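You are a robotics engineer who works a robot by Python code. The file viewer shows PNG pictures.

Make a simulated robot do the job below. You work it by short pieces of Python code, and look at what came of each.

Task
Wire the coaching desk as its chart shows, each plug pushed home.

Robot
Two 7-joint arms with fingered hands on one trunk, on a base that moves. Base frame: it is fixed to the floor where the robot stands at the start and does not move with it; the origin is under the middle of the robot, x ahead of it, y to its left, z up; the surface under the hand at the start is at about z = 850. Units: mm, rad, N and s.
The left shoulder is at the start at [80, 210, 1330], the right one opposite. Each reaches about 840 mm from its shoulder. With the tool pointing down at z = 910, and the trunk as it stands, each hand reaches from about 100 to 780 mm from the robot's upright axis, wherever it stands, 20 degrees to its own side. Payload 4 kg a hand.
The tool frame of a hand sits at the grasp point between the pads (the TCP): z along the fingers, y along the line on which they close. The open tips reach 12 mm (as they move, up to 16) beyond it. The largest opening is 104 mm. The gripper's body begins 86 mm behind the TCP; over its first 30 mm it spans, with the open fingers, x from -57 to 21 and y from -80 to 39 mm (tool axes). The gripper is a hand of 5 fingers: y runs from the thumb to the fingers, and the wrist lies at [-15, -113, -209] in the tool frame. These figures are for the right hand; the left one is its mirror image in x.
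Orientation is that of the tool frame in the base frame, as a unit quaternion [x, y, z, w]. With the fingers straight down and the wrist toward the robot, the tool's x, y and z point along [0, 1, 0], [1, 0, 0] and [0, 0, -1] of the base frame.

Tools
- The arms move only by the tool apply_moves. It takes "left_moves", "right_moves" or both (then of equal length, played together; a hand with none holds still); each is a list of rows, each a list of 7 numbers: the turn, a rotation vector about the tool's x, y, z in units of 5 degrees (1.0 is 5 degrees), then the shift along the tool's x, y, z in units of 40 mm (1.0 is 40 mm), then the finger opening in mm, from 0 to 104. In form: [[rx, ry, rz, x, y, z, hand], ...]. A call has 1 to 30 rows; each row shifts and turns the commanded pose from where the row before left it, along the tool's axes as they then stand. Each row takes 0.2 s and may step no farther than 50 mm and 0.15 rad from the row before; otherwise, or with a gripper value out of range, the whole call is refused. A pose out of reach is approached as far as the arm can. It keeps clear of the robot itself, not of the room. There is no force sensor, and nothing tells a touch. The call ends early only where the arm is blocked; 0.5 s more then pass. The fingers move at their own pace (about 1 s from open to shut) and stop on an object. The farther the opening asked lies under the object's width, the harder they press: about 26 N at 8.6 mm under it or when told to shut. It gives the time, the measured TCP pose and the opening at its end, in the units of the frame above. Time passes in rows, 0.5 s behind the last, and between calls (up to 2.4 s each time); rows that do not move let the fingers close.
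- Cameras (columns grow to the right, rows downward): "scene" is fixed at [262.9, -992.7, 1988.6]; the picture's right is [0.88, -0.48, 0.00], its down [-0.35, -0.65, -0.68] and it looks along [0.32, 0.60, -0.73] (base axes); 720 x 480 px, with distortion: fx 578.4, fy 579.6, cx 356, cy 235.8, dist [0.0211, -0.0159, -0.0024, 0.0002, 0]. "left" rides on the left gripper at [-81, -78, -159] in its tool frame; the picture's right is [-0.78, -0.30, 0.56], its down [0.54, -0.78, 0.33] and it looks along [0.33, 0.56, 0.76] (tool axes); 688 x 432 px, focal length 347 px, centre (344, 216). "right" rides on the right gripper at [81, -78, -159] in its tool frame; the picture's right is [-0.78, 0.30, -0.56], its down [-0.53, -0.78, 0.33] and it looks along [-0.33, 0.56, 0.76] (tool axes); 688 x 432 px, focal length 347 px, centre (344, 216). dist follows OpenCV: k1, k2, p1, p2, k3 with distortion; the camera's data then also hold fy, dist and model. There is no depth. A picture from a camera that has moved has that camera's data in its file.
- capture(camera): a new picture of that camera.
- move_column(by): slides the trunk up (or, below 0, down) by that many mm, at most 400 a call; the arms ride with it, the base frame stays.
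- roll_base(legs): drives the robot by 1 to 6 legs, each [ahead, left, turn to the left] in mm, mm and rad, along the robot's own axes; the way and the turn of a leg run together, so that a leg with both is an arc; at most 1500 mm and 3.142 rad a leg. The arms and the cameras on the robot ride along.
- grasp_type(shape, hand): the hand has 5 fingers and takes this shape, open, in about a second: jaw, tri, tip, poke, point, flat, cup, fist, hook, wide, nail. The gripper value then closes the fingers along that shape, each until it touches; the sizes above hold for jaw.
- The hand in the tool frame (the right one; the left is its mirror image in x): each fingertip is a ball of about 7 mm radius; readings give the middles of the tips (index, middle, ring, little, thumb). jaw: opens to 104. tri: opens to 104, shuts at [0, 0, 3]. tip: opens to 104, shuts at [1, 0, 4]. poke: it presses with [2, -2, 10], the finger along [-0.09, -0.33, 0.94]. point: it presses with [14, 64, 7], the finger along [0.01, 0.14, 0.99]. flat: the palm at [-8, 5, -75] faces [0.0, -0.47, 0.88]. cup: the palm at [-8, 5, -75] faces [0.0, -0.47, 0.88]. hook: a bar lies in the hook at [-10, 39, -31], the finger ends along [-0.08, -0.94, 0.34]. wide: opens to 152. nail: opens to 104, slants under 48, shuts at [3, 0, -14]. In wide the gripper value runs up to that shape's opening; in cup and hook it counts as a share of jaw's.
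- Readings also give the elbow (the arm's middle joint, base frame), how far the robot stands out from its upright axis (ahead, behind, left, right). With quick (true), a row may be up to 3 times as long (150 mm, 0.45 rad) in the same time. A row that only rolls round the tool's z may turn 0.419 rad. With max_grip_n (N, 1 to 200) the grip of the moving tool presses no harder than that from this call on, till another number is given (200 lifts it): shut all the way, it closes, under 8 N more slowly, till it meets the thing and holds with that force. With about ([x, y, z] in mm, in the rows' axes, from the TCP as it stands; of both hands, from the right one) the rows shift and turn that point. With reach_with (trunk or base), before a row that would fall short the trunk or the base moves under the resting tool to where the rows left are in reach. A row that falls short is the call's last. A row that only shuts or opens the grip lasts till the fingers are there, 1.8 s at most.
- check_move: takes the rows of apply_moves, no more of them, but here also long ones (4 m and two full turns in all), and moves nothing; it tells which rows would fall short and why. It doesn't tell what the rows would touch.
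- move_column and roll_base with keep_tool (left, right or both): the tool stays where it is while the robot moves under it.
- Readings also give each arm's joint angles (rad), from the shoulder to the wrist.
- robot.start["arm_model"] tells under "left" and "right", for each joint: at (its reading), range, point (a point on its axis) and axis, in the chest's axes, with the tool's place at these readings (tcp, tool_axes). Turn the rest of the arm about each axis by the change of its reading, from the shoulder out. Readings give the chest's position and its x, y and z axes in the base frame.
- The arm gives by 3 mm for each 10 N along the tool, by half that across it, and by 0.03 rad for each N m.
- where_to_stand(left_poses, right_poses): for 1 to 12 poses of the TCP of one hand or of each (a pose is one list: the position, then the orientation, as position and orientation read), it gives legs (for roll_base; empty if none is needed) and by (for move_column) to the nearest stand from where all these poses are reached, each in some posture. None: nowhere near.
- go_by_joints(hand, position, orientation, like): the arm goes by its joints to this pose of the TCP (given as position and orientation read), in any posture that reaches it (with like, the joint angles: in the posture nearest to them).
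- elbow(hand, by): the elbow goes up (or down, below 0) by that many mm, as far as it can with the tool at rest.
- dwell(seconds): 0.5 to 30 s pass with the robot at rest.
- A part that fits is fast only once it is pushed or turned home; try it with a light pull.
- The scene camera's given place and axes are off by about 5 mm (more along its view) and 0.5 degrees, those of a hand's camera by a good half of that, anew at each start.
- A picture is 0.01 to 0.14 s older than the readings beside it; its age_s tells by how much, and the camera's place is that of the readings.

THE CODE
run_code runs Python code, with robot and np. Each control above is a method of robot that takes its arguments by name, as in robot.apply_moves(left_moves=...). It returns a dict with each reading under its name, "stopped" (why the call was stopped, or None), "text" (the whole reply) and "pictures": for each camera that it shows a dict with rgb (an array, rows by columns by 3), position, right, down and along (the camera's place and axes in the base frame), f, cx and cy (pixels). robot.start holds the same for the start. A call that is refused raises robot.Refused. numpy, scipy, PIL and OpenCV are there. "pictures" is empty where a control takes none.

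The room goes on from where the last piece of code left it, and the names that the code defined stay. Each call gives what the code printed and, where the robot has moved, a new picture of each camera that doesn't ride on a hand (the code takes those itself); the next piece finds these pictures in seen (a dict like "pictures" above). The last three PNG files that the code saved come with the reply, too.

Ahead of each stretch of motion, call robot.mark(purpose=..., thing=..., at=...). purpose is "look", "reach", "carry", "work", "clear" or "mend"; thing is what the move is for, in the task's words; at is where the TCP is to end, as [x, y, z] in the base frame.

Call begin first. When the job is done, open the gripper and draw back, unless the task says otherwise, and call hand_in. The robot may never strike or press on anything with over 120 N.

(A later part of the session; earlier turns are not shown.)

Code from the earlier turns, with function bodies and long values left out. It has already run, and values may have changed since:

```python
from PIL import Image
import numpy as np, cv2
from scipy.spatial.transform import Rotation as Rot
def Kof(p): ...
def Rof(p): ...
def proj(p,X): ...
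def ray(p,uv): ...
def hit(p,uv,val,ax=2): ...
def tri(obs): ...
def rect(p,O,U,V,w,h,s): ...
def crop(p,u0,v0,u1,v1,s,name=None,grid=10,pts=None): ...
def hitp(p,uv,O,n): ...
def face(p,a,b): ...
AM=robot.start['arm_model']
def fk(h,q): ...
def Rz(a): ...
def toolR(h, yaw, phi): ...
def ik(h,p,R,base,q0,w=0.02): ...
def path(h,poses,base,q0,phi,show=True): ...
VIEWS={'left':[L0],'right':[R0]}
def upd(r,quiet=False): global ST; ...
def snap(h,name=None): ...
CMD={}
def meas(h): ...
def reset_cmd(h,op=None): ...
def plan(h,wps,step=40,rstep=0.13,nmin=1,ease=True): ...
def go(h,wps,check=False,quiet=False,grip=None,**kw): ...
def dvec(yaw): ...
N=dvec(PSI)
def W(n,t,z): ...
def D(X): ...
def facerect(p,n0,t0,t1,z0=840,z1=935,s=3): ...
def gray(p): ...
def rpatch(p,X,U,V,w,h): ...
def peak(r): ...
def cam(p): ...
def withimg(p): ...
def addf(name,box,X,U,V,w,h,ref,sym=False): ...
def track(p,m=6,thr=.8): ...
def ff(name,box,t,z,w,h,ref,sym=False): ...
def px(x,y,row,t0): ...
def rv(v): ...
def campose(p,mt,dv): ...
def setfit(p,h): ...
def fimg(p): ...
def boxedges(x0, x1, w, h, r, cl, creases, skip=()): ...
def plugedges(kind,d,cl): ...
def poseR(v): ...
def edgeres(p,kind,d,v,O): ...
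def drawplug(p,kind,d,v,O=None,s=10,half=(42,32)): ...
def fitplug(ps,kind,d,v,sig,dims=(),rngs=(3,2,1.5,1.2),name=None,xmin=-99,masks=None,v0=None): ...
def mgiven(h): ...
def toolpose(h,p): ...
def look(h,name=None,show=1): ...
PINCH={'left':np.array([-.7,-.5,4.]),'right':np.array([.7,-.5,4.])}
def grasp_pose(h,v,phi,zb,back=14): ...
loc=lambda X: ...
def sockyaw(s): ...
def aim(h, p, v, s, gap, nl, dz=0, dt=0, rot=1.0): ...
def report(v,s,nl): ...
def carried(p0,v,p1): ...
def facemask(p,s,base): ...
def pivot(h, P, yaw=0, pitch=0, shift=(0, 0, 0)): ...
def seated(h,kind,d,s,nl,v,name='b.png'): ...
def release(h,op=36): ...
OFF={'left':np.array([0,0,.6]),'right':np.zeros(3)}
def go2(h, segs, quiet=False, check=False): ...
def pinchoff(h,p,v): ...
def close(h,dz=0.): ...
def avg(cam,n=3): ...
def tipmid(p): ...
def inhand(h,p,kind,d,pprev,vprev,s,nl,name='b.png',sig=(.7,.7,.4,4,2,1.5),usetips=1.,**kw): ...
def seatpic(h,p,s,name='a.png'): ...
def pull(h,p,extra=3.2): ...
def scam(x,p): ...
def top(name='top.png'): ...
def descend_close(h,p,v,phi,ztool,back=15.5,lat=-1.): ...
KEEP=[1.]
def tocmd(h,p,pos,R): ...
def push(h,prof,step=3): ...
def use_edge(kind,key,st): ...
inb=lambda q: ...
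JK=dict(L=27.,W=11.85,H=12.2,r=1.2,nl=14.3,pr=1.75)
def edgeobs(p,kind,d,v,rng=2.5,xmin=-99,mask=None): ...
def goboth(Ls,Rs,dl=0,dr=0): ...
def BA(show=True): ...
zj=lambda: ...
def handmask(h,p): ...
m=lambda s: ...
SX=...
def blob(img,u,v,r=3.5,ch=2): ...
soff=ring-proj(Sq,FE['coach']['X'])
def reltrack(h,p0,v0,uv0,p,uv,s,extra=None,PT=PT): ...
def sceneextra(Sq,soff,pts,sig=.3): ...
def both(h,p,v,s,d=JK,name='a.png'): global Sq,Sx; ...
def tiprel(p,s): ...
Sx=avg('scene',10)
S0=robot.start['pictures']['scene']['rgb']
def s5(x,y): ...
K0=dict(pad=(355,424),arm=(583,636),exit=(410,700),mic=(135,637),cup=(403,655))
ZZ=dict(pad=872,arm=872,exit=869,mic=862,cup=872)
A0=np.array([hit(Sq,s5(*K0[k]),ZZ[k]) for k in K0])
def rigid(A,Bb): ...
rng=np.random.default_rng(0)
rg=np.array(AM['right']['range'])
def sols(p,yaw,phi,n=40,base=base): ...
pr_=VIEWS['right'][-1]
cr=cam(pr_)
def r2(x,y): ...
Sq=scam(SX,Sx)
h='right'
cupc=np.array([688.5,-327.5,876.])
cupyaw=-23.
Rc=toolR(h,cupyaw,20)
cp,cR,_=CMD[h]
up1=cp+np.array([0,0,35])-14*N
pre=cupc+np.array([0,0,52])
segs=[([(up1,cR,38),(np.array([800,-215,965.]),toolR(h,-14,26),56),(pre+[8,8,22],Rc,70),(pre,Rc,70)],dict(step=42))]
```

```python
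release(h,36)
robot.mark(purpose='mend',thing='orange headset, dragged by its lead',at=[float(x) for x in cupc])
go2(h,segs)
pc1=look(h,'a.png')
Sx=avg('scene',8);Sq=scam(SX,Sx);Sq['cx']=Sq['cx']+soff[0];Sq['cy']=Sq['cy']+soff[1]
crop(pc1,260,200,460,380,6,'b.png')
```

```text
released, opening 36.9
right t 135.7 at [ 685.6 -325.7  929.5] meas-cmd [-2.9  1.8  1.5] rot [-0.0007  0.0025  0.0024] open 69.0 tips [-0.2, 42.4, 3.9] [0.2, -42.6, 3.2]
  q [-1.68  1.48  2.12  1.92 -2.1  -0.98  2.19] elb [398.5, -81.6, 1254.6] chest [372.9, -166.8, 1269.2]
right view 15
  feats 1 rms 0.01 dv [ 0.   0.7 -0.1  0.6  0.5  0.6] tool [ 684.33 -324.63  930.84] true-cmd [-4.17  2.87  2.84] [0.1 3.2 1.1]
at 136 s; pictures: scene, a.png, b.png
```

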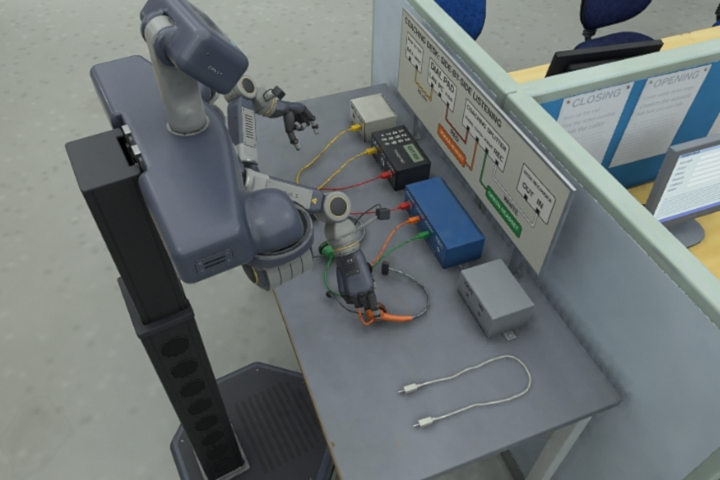

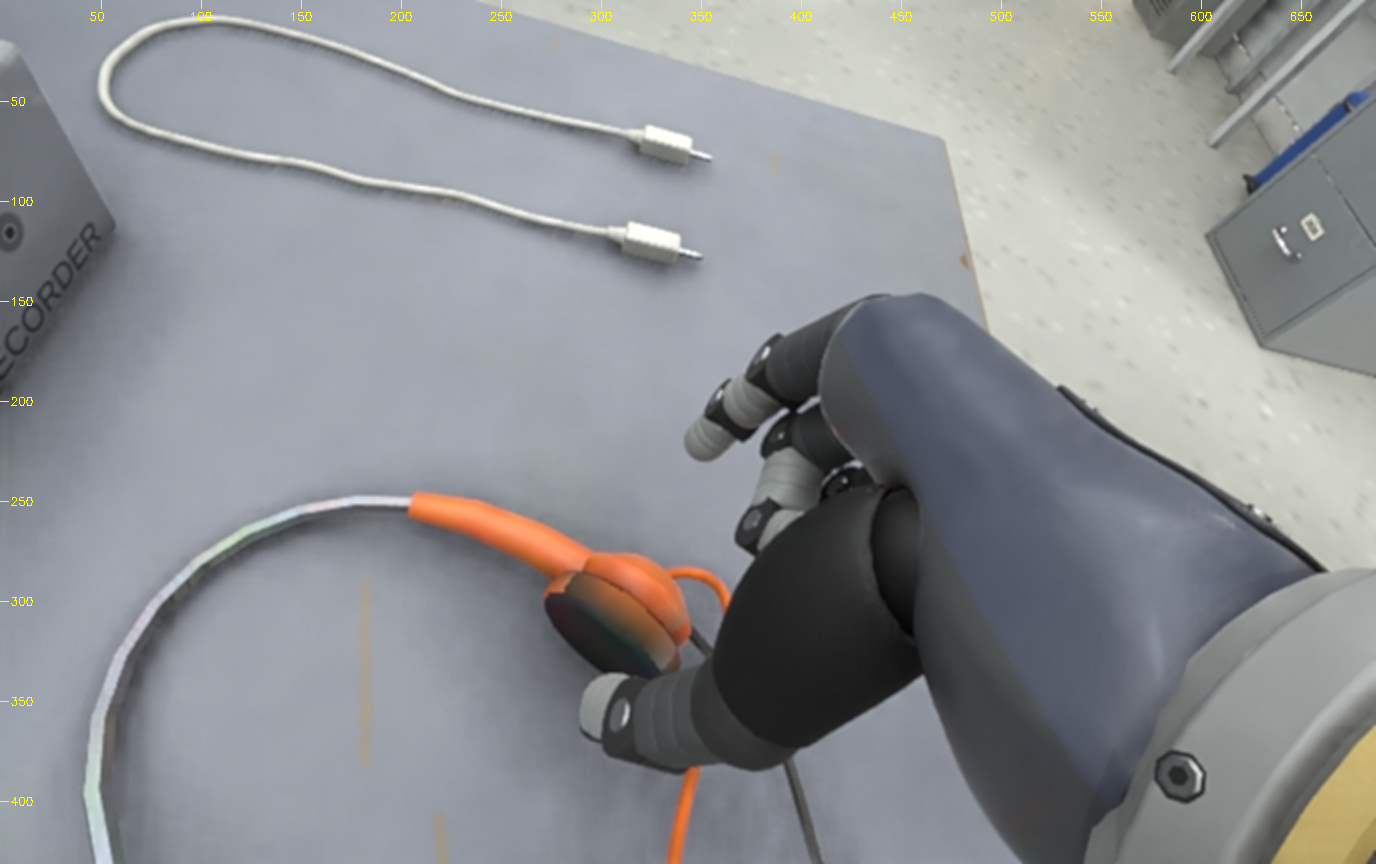

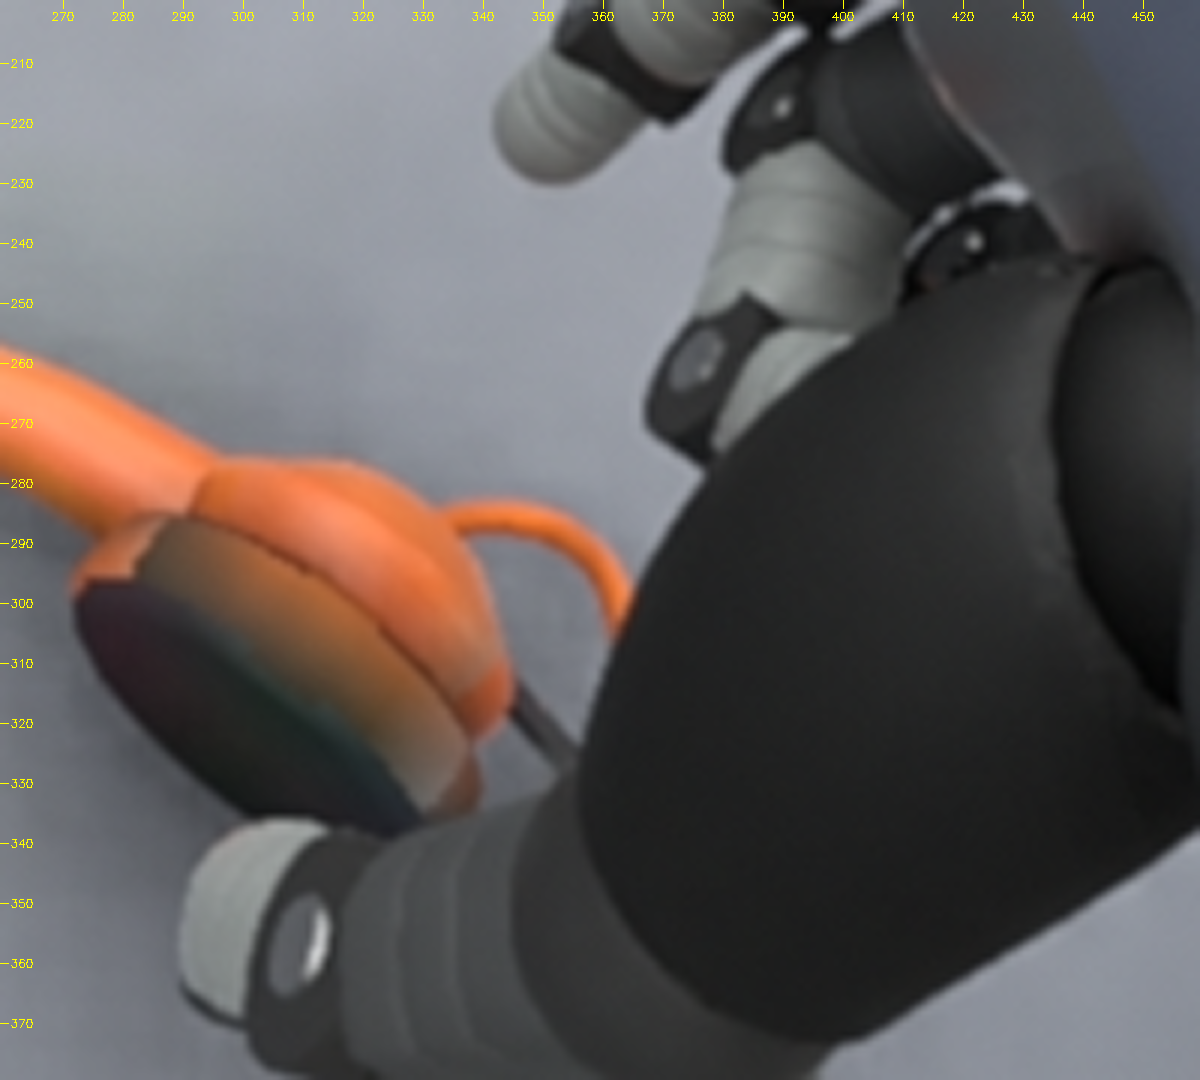

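```python
c1=cam(pc1);cr=cam(VIEWS['right'][14]);Sprev=scam(SX,Sx)
Xf,res=tri([(cr,np.array([588.5,112.5])),(c1,np.array([301.,318.]))]);print('face',Xf.round(1),res)
for nm,uv in dict(faceL=(272.5,298),faceR=(330,337),rimL=(292,284),rimR=(344,314),dome=(327,282),exit=(333,287)).items(): print(nm,hit(c1,np.array(uv,float),Xf[2]).round(1))
print('armtop',tri([(cr,r2(1003,174)),(c1,r2(412,505))]))
# white plugs
print(JK,zj())
WJ=dict(JK);WJ['chroma']=False
for nm,f,b in [('w1',(678,250),(622,238)),('w2',(688,152),(641,141))]:
    F=hit(c1,r2(*f),858);Bk=hit(c1,r2(*b),858);print(nm,F.round(1),Bk.round(1),np.degrees(np.arctan2(*(F-Bk)[1::-1])))
```

```text
face [ 694.8 -315.6  877.3] [array([-0.5, -0.2]), array([0.5, 0.4])]
faceL [ 713.9 -329.5  877.3]
faceR [ 676.3 -303.1  877.3]
rimL [ 700.8 -339.3  877.3]
rimR [ 665.3 -317.9  877.3]
dome [ 675.8 -340.9  877.3]
exit [ 671.7 -337.2  877.3]
armtop (array([ 759.94992185, -367.87698699,  861.68527813]), [array([-0.4, -0.4]), array([0.6, 0.5])])
{'L': 27.0, 'W': 11.85, 'H': 12.2, 'r': 1.2, 'nl': 14.0, 'pr': 1.75} 857.2701332099793
w1 [ 647.3 -516.9  858. ] [ 676.4 -520.   858. ] 173.93435194901457
w2 [ 634.7 -595.9  858. ] [ 662.2 -598.2  858. ] 175.06354672203494
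at 136 s; pictures: none, as the robot has not moved
```

```python
KEEP[0]=.7
Rc=toolR(h,-33,20);cupc=np.array([686.,-328.5,879.])
gp=cupc-Rc@PINCH[h]
cp,cR=tocmd(h,pc1,gp,Rc);KEEP[0]=1
print(cp)
go(h,[(cp+[0,0,22],cR,62),(cp,cR,52)],step=16,quiet=True)
r=robot.apply_moves(right_moves=[[0,0,0,0,0,0,0]],max_grip_n=9);upd(r,True);CMD[h][2]=0;print(r['right_opening'],r['right_fingertips'])
pc2=snap(h,'a.png')
```

```text
[ 686.94527002 -329.82367815  880.53038318]
right t 136.9 at [ 684.2 -330.8  881.3] meas-cmd [-2.7 -1.   0.8] rot [-0.0026 -0.0011  0.0042] open 49.0 tips [0.9, 31.6, 4.0] [-0.5, -32.2, 3.0]
21.3 [[-0.6, 14.7, 4.1], [-8.9, -3.5, -47.6], [-25.1, -6.3, -56.6], [-36.4, -8.1, -63.3], [-0.1, -23.1, 4.1]]
  settled after 2 rounds 0
right view 16
at 139 s; pictures: scene, a.png
```

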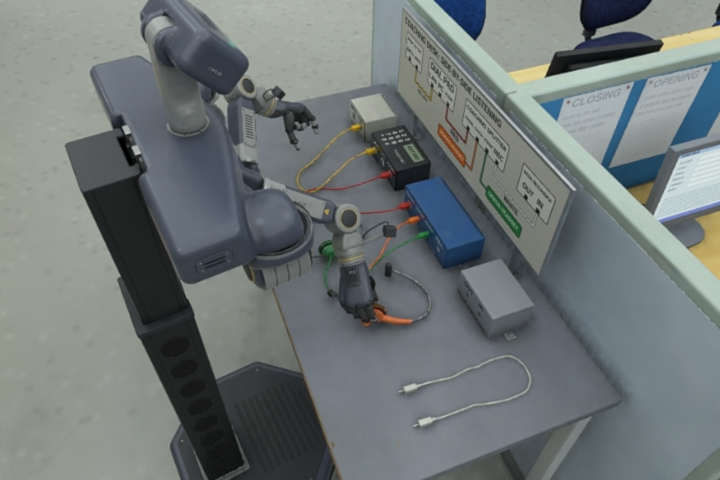

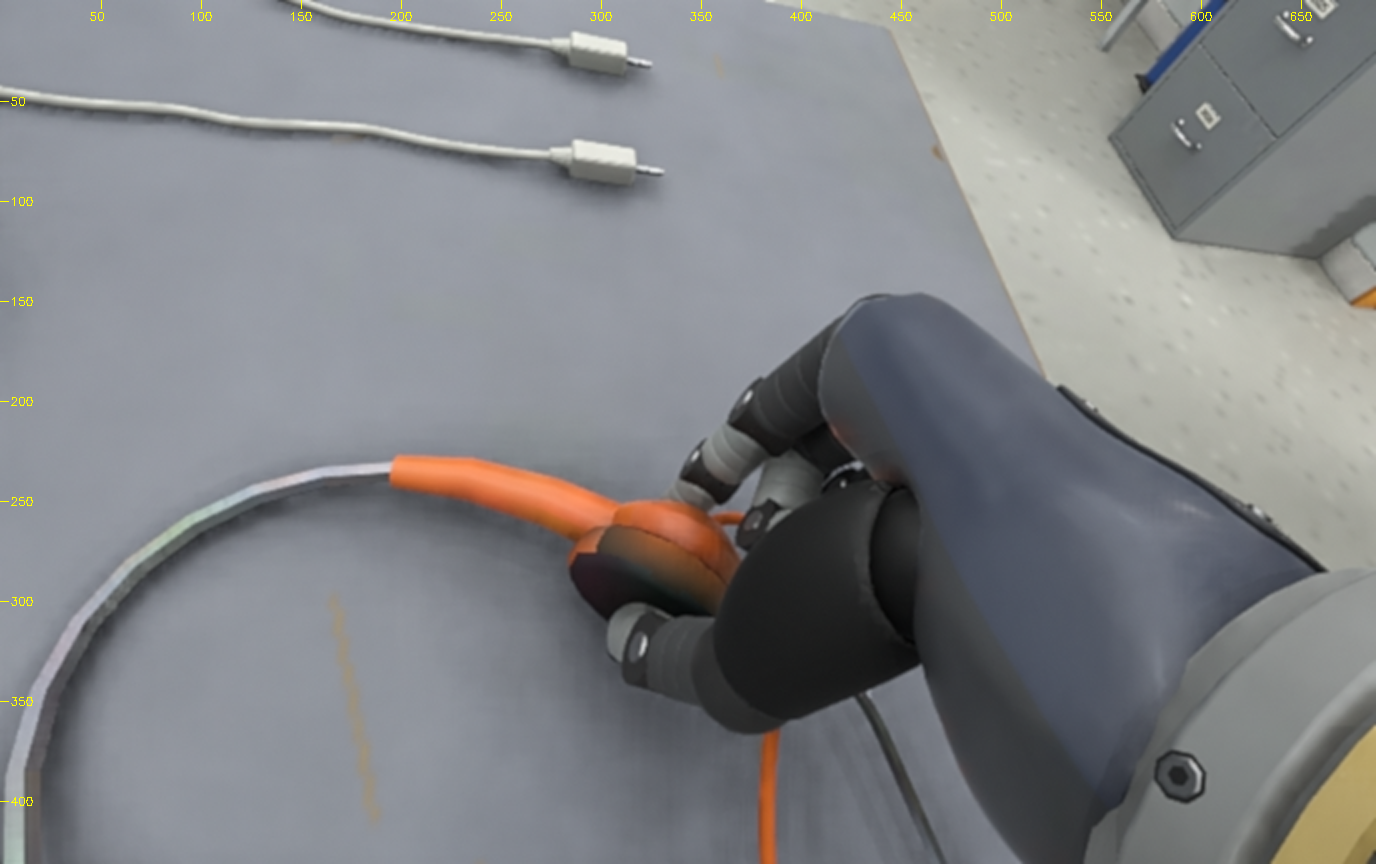

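```python
P_=CMD[h][0];G=Rz(11);tgt=P_+np.array([-8,-20,0.])
go(h,[(tgt,G@CMD[h][1],0)],step=6,nmin=4,quiet=True)
pc3=snap(h,'a.png')
Sx=avg('scene',8)
im=np.hstack([cv2.resize(np.asarray(S0)[200:360,300:460],None,fx=5,fy=5,interpolation=cv2.INTER_CUBIC),cv2.resize(Sx['rgb'][200:360,300:460],None,fx=5,fy=5,interpolation=cv2.INTER_CUBIC)])
Image.fromarray(im).save('b.png')
```

```text
right t 140.1 at [ 678.  -350.   881.2] meas-cmd [-0.9 -0.2  0.7] rot [0.0001 0.0022 0.0011] open 19.6 tips [-0.6, 14.7, 4.1] [0.3, -22.6, 2.6]
  settled after 2 rounds 0
right view 17
at 140 s; pictures: scene, a.png, b.png
```

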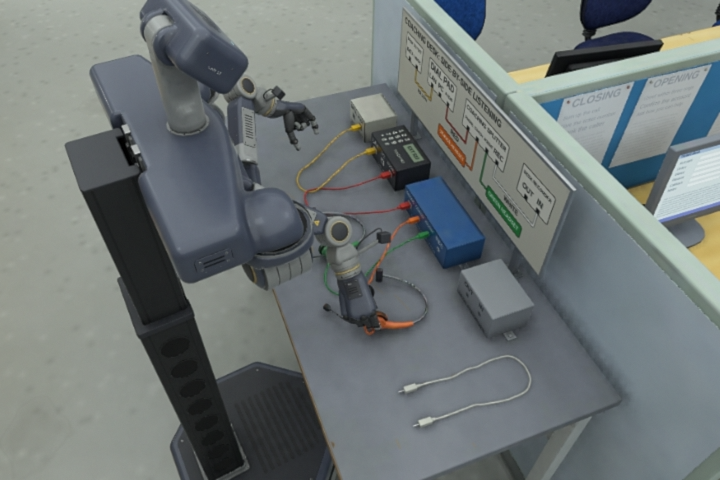

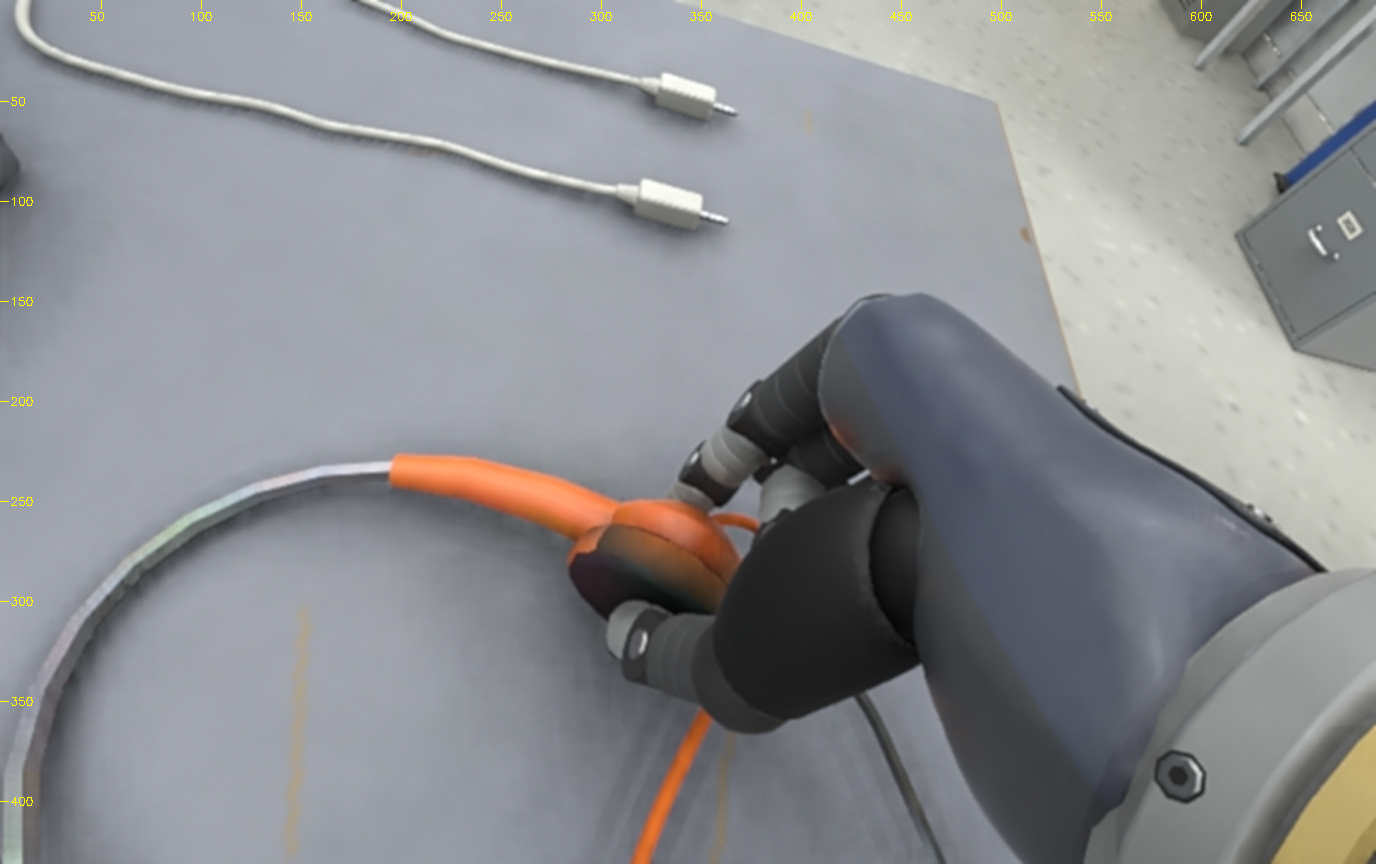

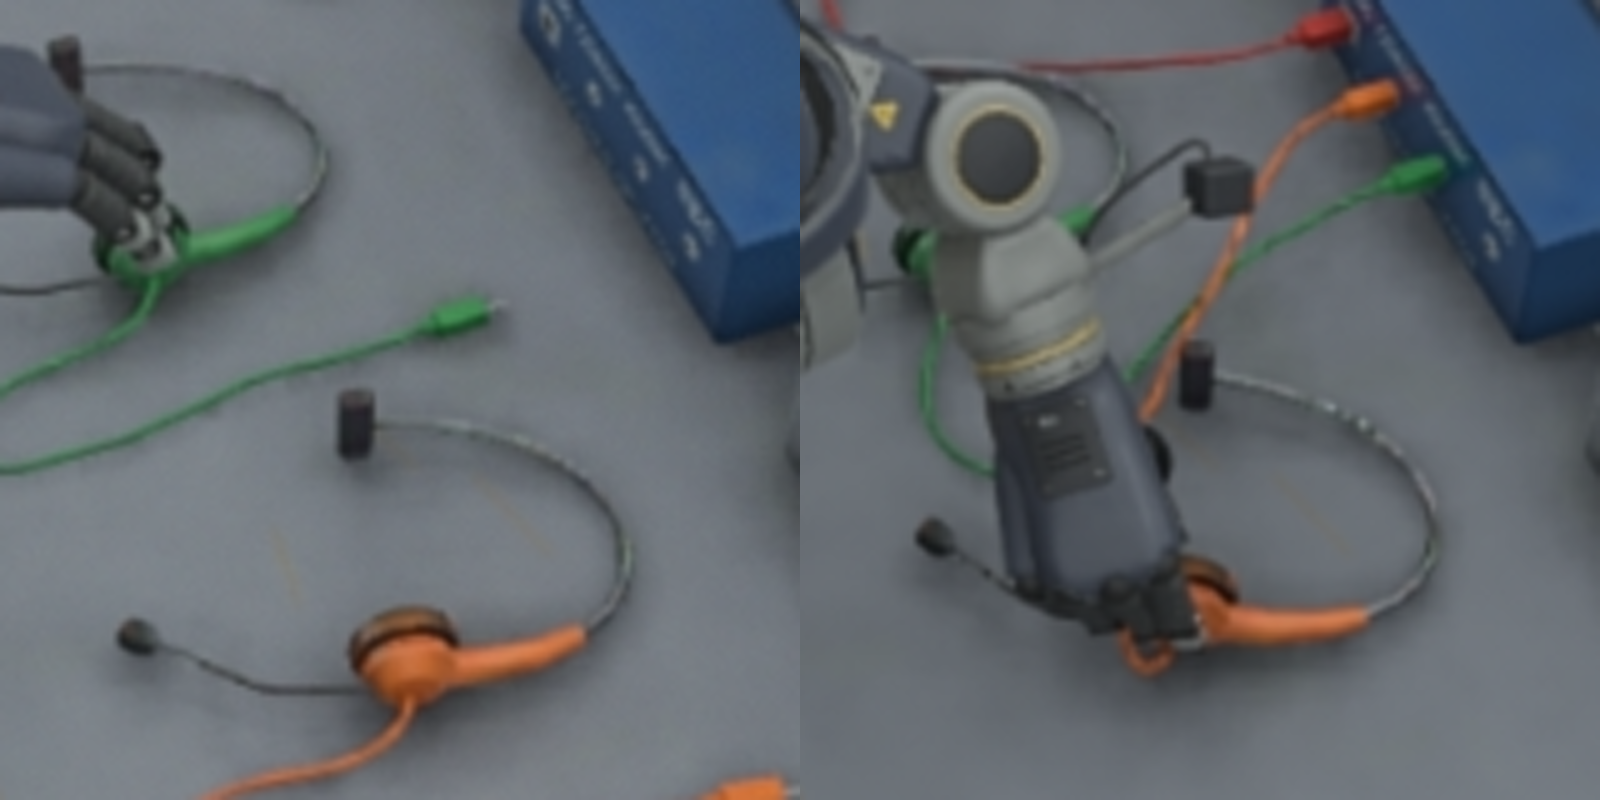

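```python
Sq=scam(SX,Sx)
def hsoff(K):
    ks=list(K);a=np.array([hit(Sq,s5(*K0[k]),ZZ[k]) for k in ks]);b=np.array([hit(Sq,s5(*K[k]),ZZ[k]) for k in ks])
    th,R2,t2=rigid(a,b);print('turn %.1f'%th,{k:(round(float(np.linalg.norm(y-x)))) for k,x,y in zip(ks,a,b)})
    for nm,P in dict(cup=A0[4][:2],mid=(A0[0]+A0[4])[:2]/2,bandc=np.array([725,-322.])).items(): print(' ',nm,(R2@P+t2-P).round(1),np.linalg.norm(R2@P+t2-P).round(1))
hsoff(dict(pad=(397,376),arm=(566,618),mic=(133,537)))
# white plug 1 from the views on the way
for p in (pc2,pc3): p['cmd']=list(CMD[h]);setfit(p,h)
w1=np.array([647.3,-516.9,zj(),174,0,0]);w2=np.array([634.7,-595.9,zj(),175,0,0])
w1,_=fitplug([pc1,pc2,pc3],'jack',WJ,w1,(4,4,.3,5,.3,.3),name='a.png')
w2,_=fitplug([pc1,pc2,pc3],'jack',WJ,w2,(4,4,.3,5,.3,.3),name='b.png')
```

```text
turn -12.9 {'pad': 37, 'arm': 12, 'mic': 57}
  cup [ 6.4 29.7] 30.4
  mid [19.9 22.9] 30.4
  bandc [16.  17.5] 23.7
pose [ 647.95 -519.14  856.96  170.     -0.02   -0.18] {} n [26, 27, 31] med [0.7, 0.14, 0.62]
pose [ 638.52 -584.1   865.6   171.29    0.11    1.97] {} n [23, 28, 28] med [0.71, 0.35, 0.2]
at 140 s; pictures: a.png, b.png
```

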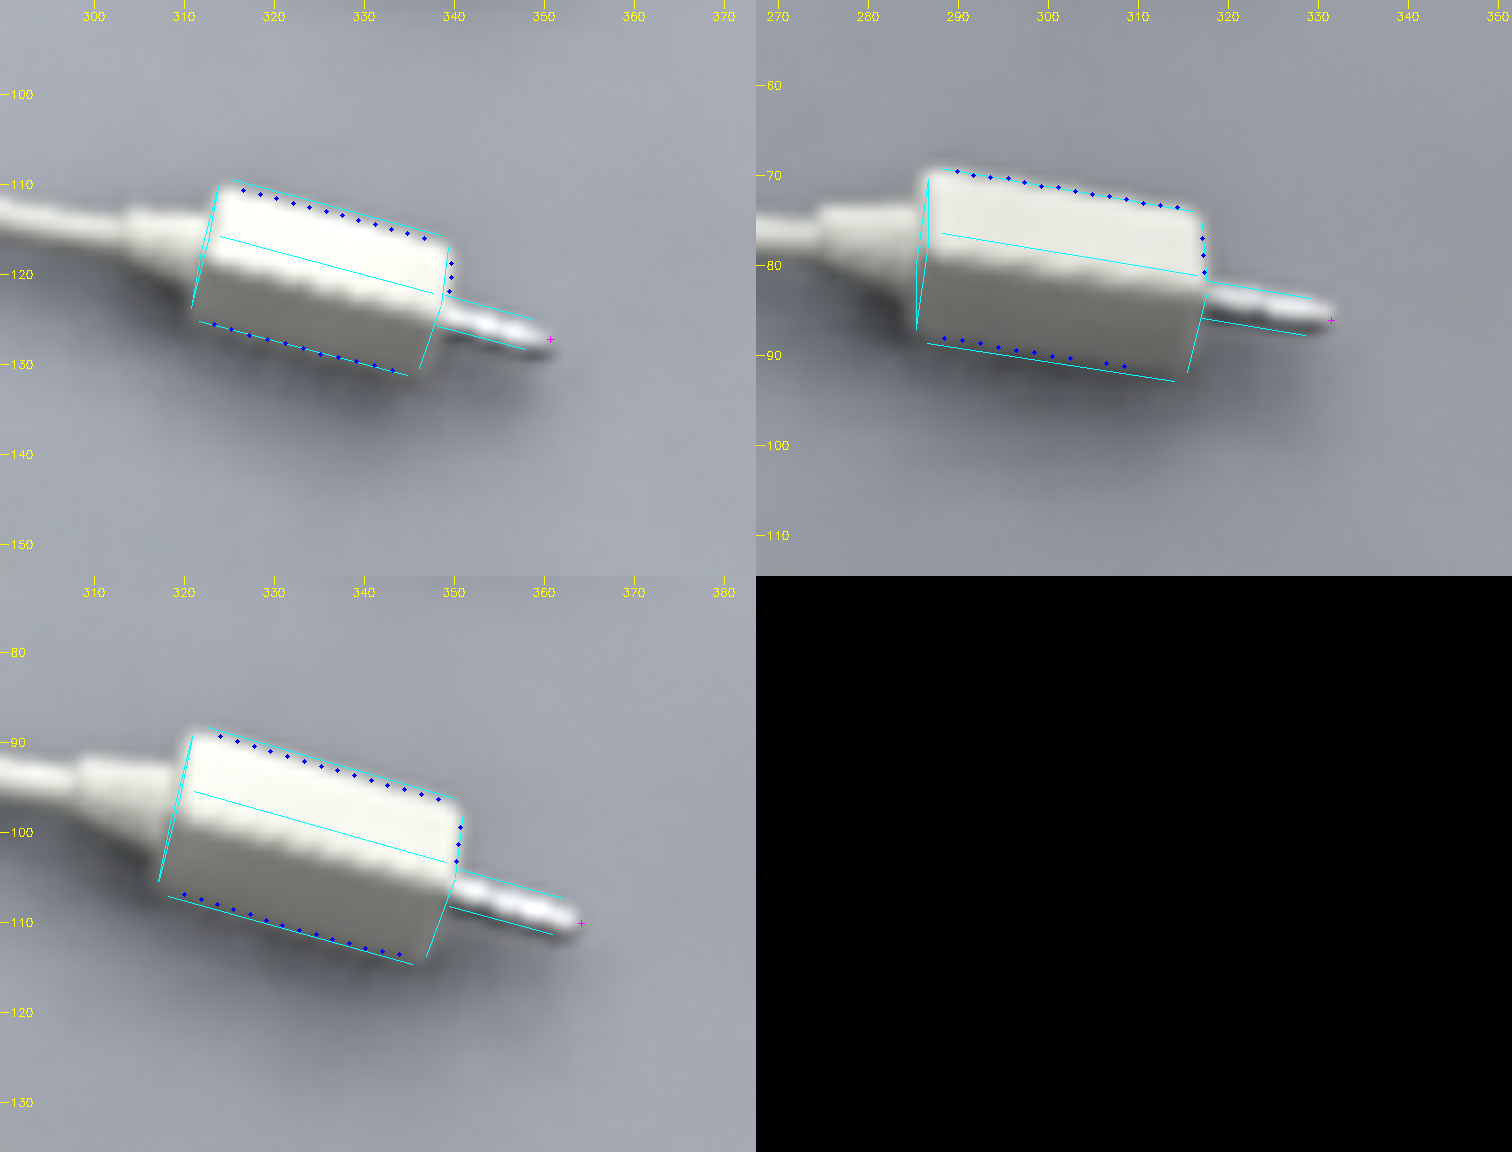

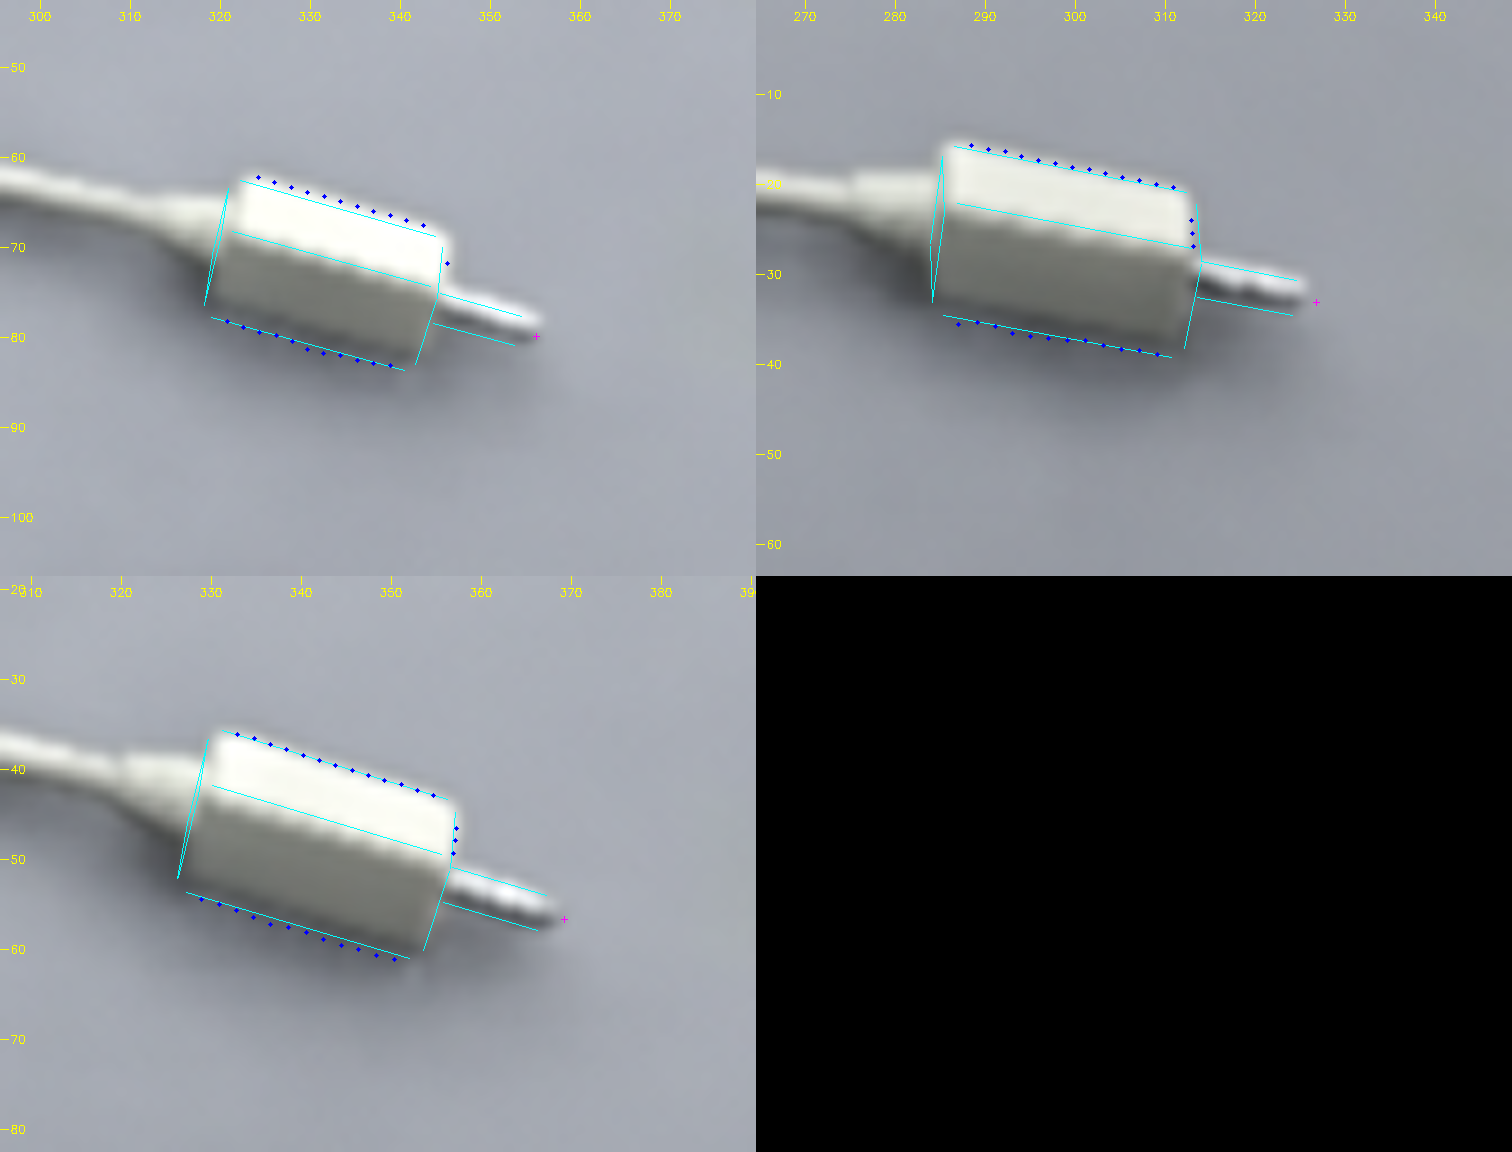

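```python
w1=np.array([648,-518.3,zj(),171.5,0,0])
cp,cR,_=CMD[h]
gp,gR=grasp_pose(h,w1,30,857.8,16)
print(gp)
segs=[([(cp+[0,0,48],cR,50),(np.array([690,-400,965.]),toolR(h,30,25),44),(np.array([690,-470,965.]),toolR(h,105,28),38),(gp+[4,0,60],toolR(h,160,30),34),(gp+[0,0,20],gR,34)],dict(step=42,rstep=.14))]
CMD[h][2]=50
rows,_=plan(h,segs[0][0],**segs[0][1]);print(len(rows))
r=robot.check_move(right_moves=rows[:30]);print(r['text'])
# coarser rows for the whole way
def coarse(wps):
    p,R,_=CMD[h];rows=[]
    for pn,Rn,o in wps:
        rows.append([float(x) for x in list(Rot.from_matrix(R.T@Rn).as_rotvec()/np.radians(5))+list(R.T@(pn-p)/40)+[o]]);p,R=pn,Rn
    return rows
back=[(gp,gR,0),(gp+[0,0,45],gR,0),(np.array([690,-430,960.]),toolR(h,95,30),0),(np.array([790,-270,965.]),toolR(h,20,30),0),(np.array([880,-234,895.]),toolR(h,-8,30),0),(np.array([915,-238,895.]),toolR(h,-10,30),0)]
r=robot.check_move(right_moves=coarse(segs[0][0]+back[:2]));print(r['text'])
CMD[h][2]=0
```

```text
[ 666.47574925 -520.55566616  860.91410162]
27
right hand would fall short: row 5, 6, 7, 8, 9, 10, 11, 12, 13, 14, 15, 16, 17, 18, 19, 20, 21, 22, 23, 24, 25, 26 (row 5: the arm would meet the robot's body; short by 11.0 mm and 0.14 rad; another posture of the arm reaches the last pose; with reach_with the robot looks for a place from which the rows are in reach)
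right fingertips at the last pose, as now bent (base frame): [[665.0, -505.0, 878.0], [701.0, -528.0, 928.0], [717.0, -534.0, 925.0], [730.0, -535.0, 923.0], [659.0, -542.0, 879.0]]
right hand would fall short: row 2, 3, 4, 5, 6, 7 (row 2: the arm would meet the robot's body; short by 22.0 mm and 0.332 rad; another posture of the arm reaches the last pose; with reach_with the robot looks for a place from which the rows are in reach)
right fingertips at the last pose, as now bent (base frame): [[665.0, -505.0, 903.0], [701.0, -528.0, 953.0], [718.0, -534.0, 950.0], [730.0, -536.0, 948.0], [659.0, -542.0, 904.0]]
at 140 s; pictures: scene
```

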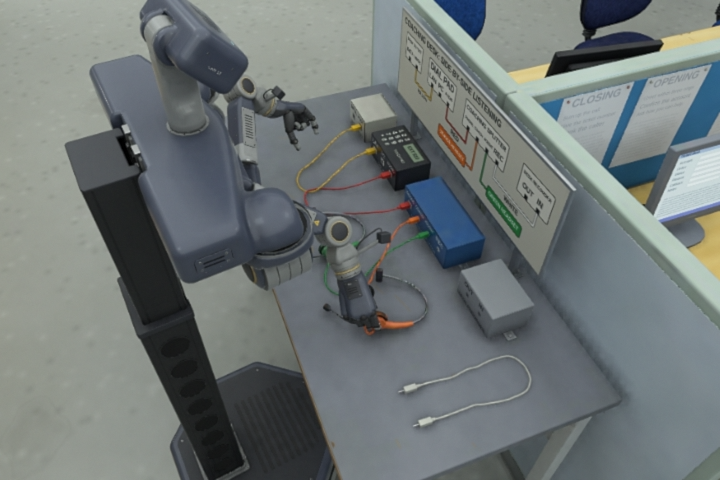

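```python
CMD[h][2]=50
def tr(wps,full=False):
    t=robot.check_move(right_moves=coarse(wps))['text'].split('\n')[0];print(t[:260])
lift=(cp+[0,0,48],cR,50)
pre=(gp+[0,0,20],gR,34)
for xs,z in [((770,820,790,720),950),((800,850,820,740),960),((760,800,770,700),935)]:
    wps=[lift,(np.array([xs[0],-390,z]),toolR(h,0,25),44),(np.array([xs[1],-460,z]),toolR(h,45,28),40),(np.array([xs[2],-520,z]),toolR(h,90,30),36),(np.array([xs[3],-535,z-20]),toolR(h,135,30),34),pre]
    tr(wps)
CMD[h][2]=0
```

```text
every row is in reach
every row is in reach
every row is in reach
at 140 s; pictures: scene
```

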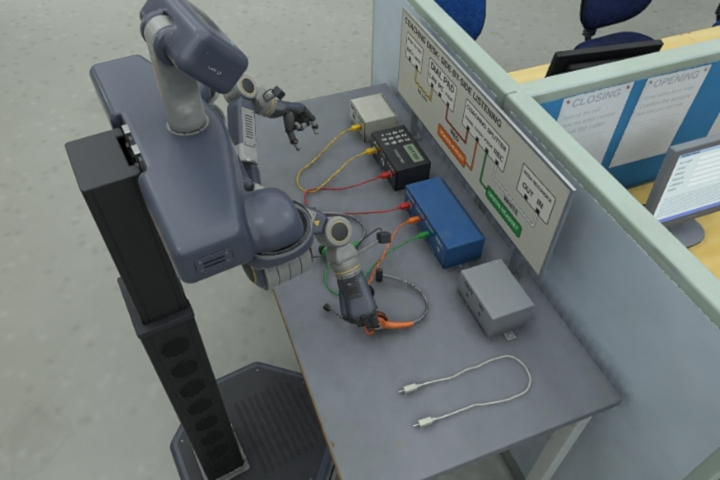

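```python
CMD[h][2]=50
out=[lift,(np.array([750,-395,938.]),toolR(h,0,25),44),(np.array([785,-465,938.]),toolR(h,45,28),40),(np.array([755,-520,932.]),toolR(h,90,30),36),(np.array([700,-530,912.]),toolR(h,135,30),34),pre]
ret=[(gp,gR,0),(gp+[2,0,30],gR,0),(np.array([700,-490,935.]),toolR(h,130,30),0),(np.array([755,-420,950.]),toolR(h,85,30),0),(np.array([810,-320,950.]),toolR(h,40,30),0),(np.array([855,-245,915.]),toolR(h,0,30),0),(np.array([880,-234,895.]),toolR(h,-8,30),0),(np.array([915,-238,895.]),toolR(h,-10,30),0)]
tr(out);tr(out+ret)
rows,_=plan(h,out,step=42,rstep=.14);print(len(rows));print(robot.check_move(right_moves=rows[:30])['text'][:250])
CMD[h][2]=0
```

```text
every row is in reach
every row is in reach
27
every row is in reach
right fingertips at the last pose, as now bent (base frame): [[665.0, -505.0, 878.0], [701.0, -528.0, 928.0], [718.0, -534.0, 925.0], [730.0, -536.0, 923.0], [659.0, -542.0, 879.0]]
at 140 s; pictures: scene
```

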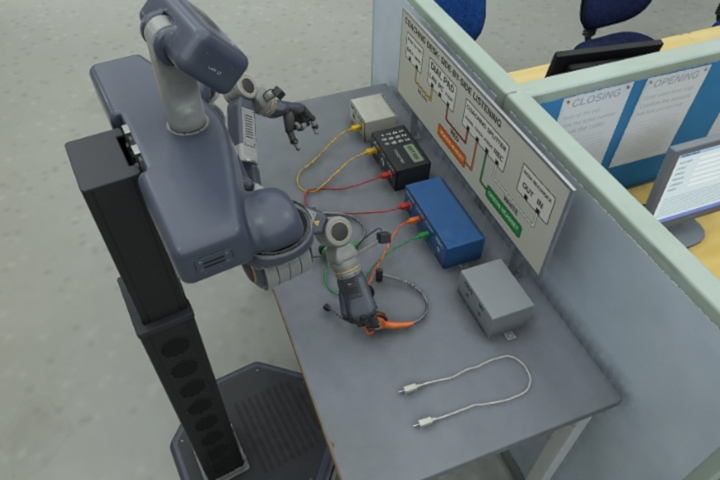

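```python
robot.mark(purpose='clear',thing='orange headset',at=[float(x) for x in lift[0]])
r=robot.apply_moves(right_moves=[[0,0,0,0,0,0,50]],max_grip_n=200);upd(r,True);CMD[h][2]=50
robot.mark(purpose='reach',thing='white lead, first plug',at=[float(x) for x in gp])
go2(h,[(out,dict(step=42,rstep=.14))])
pw=look(h,'a.png')
w1,_=fitplug([pw],'jack',WJ,w1,(4,4,.3,5,.3,.3),name='b.png',masks=[handmask(h,pw)])
Sx=avg('scene',8)
im=np.hstack([cv2.resize(np.asarray(S0)[200:360,300:460],None,fx=5,fy=5,interpolation=cv2.INTER_CUBIC),cv2.resize(Sx['rgb'][200:360,300:460],None,fx=5,fy=5,interpolation=cv2.INTER_CUBIC)])
Image.fromarray(im).save('c.png')
```

```text
right t 148.8 at [ 665.6 -519.4  882.7] meas-cmd [-0.9  1.2  1.8] rot [ 0.0019 -0.0002  0.0007] open 35.7 tips [0.1, 25.7, 4.0] [0.0, -25.4, 2.9]
  q [-1.71 -0.89  1.68  1.24  1.57 -1.91 -1.34] elb [461.9, -610.6, 1079.9] chest [372.4, -169.1, 1268.7]
  settled after 2 rounds 0
right view 18
  feats 4 rms 0.06 dv [-0.4  0.7 -0.1  0.2 -0.5  0.5] tool [ 666.2  -520.06  882.18] true-cmd [-0.27  0.5   1.26] [ 1.7 -0.   1.6]
pose [ 648.89 -517.54  857.36  170.41    0.03    0.13] {} n [37] med [0.06]
at 149 s; pictures: scene, a.png, b.png, c.png
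```

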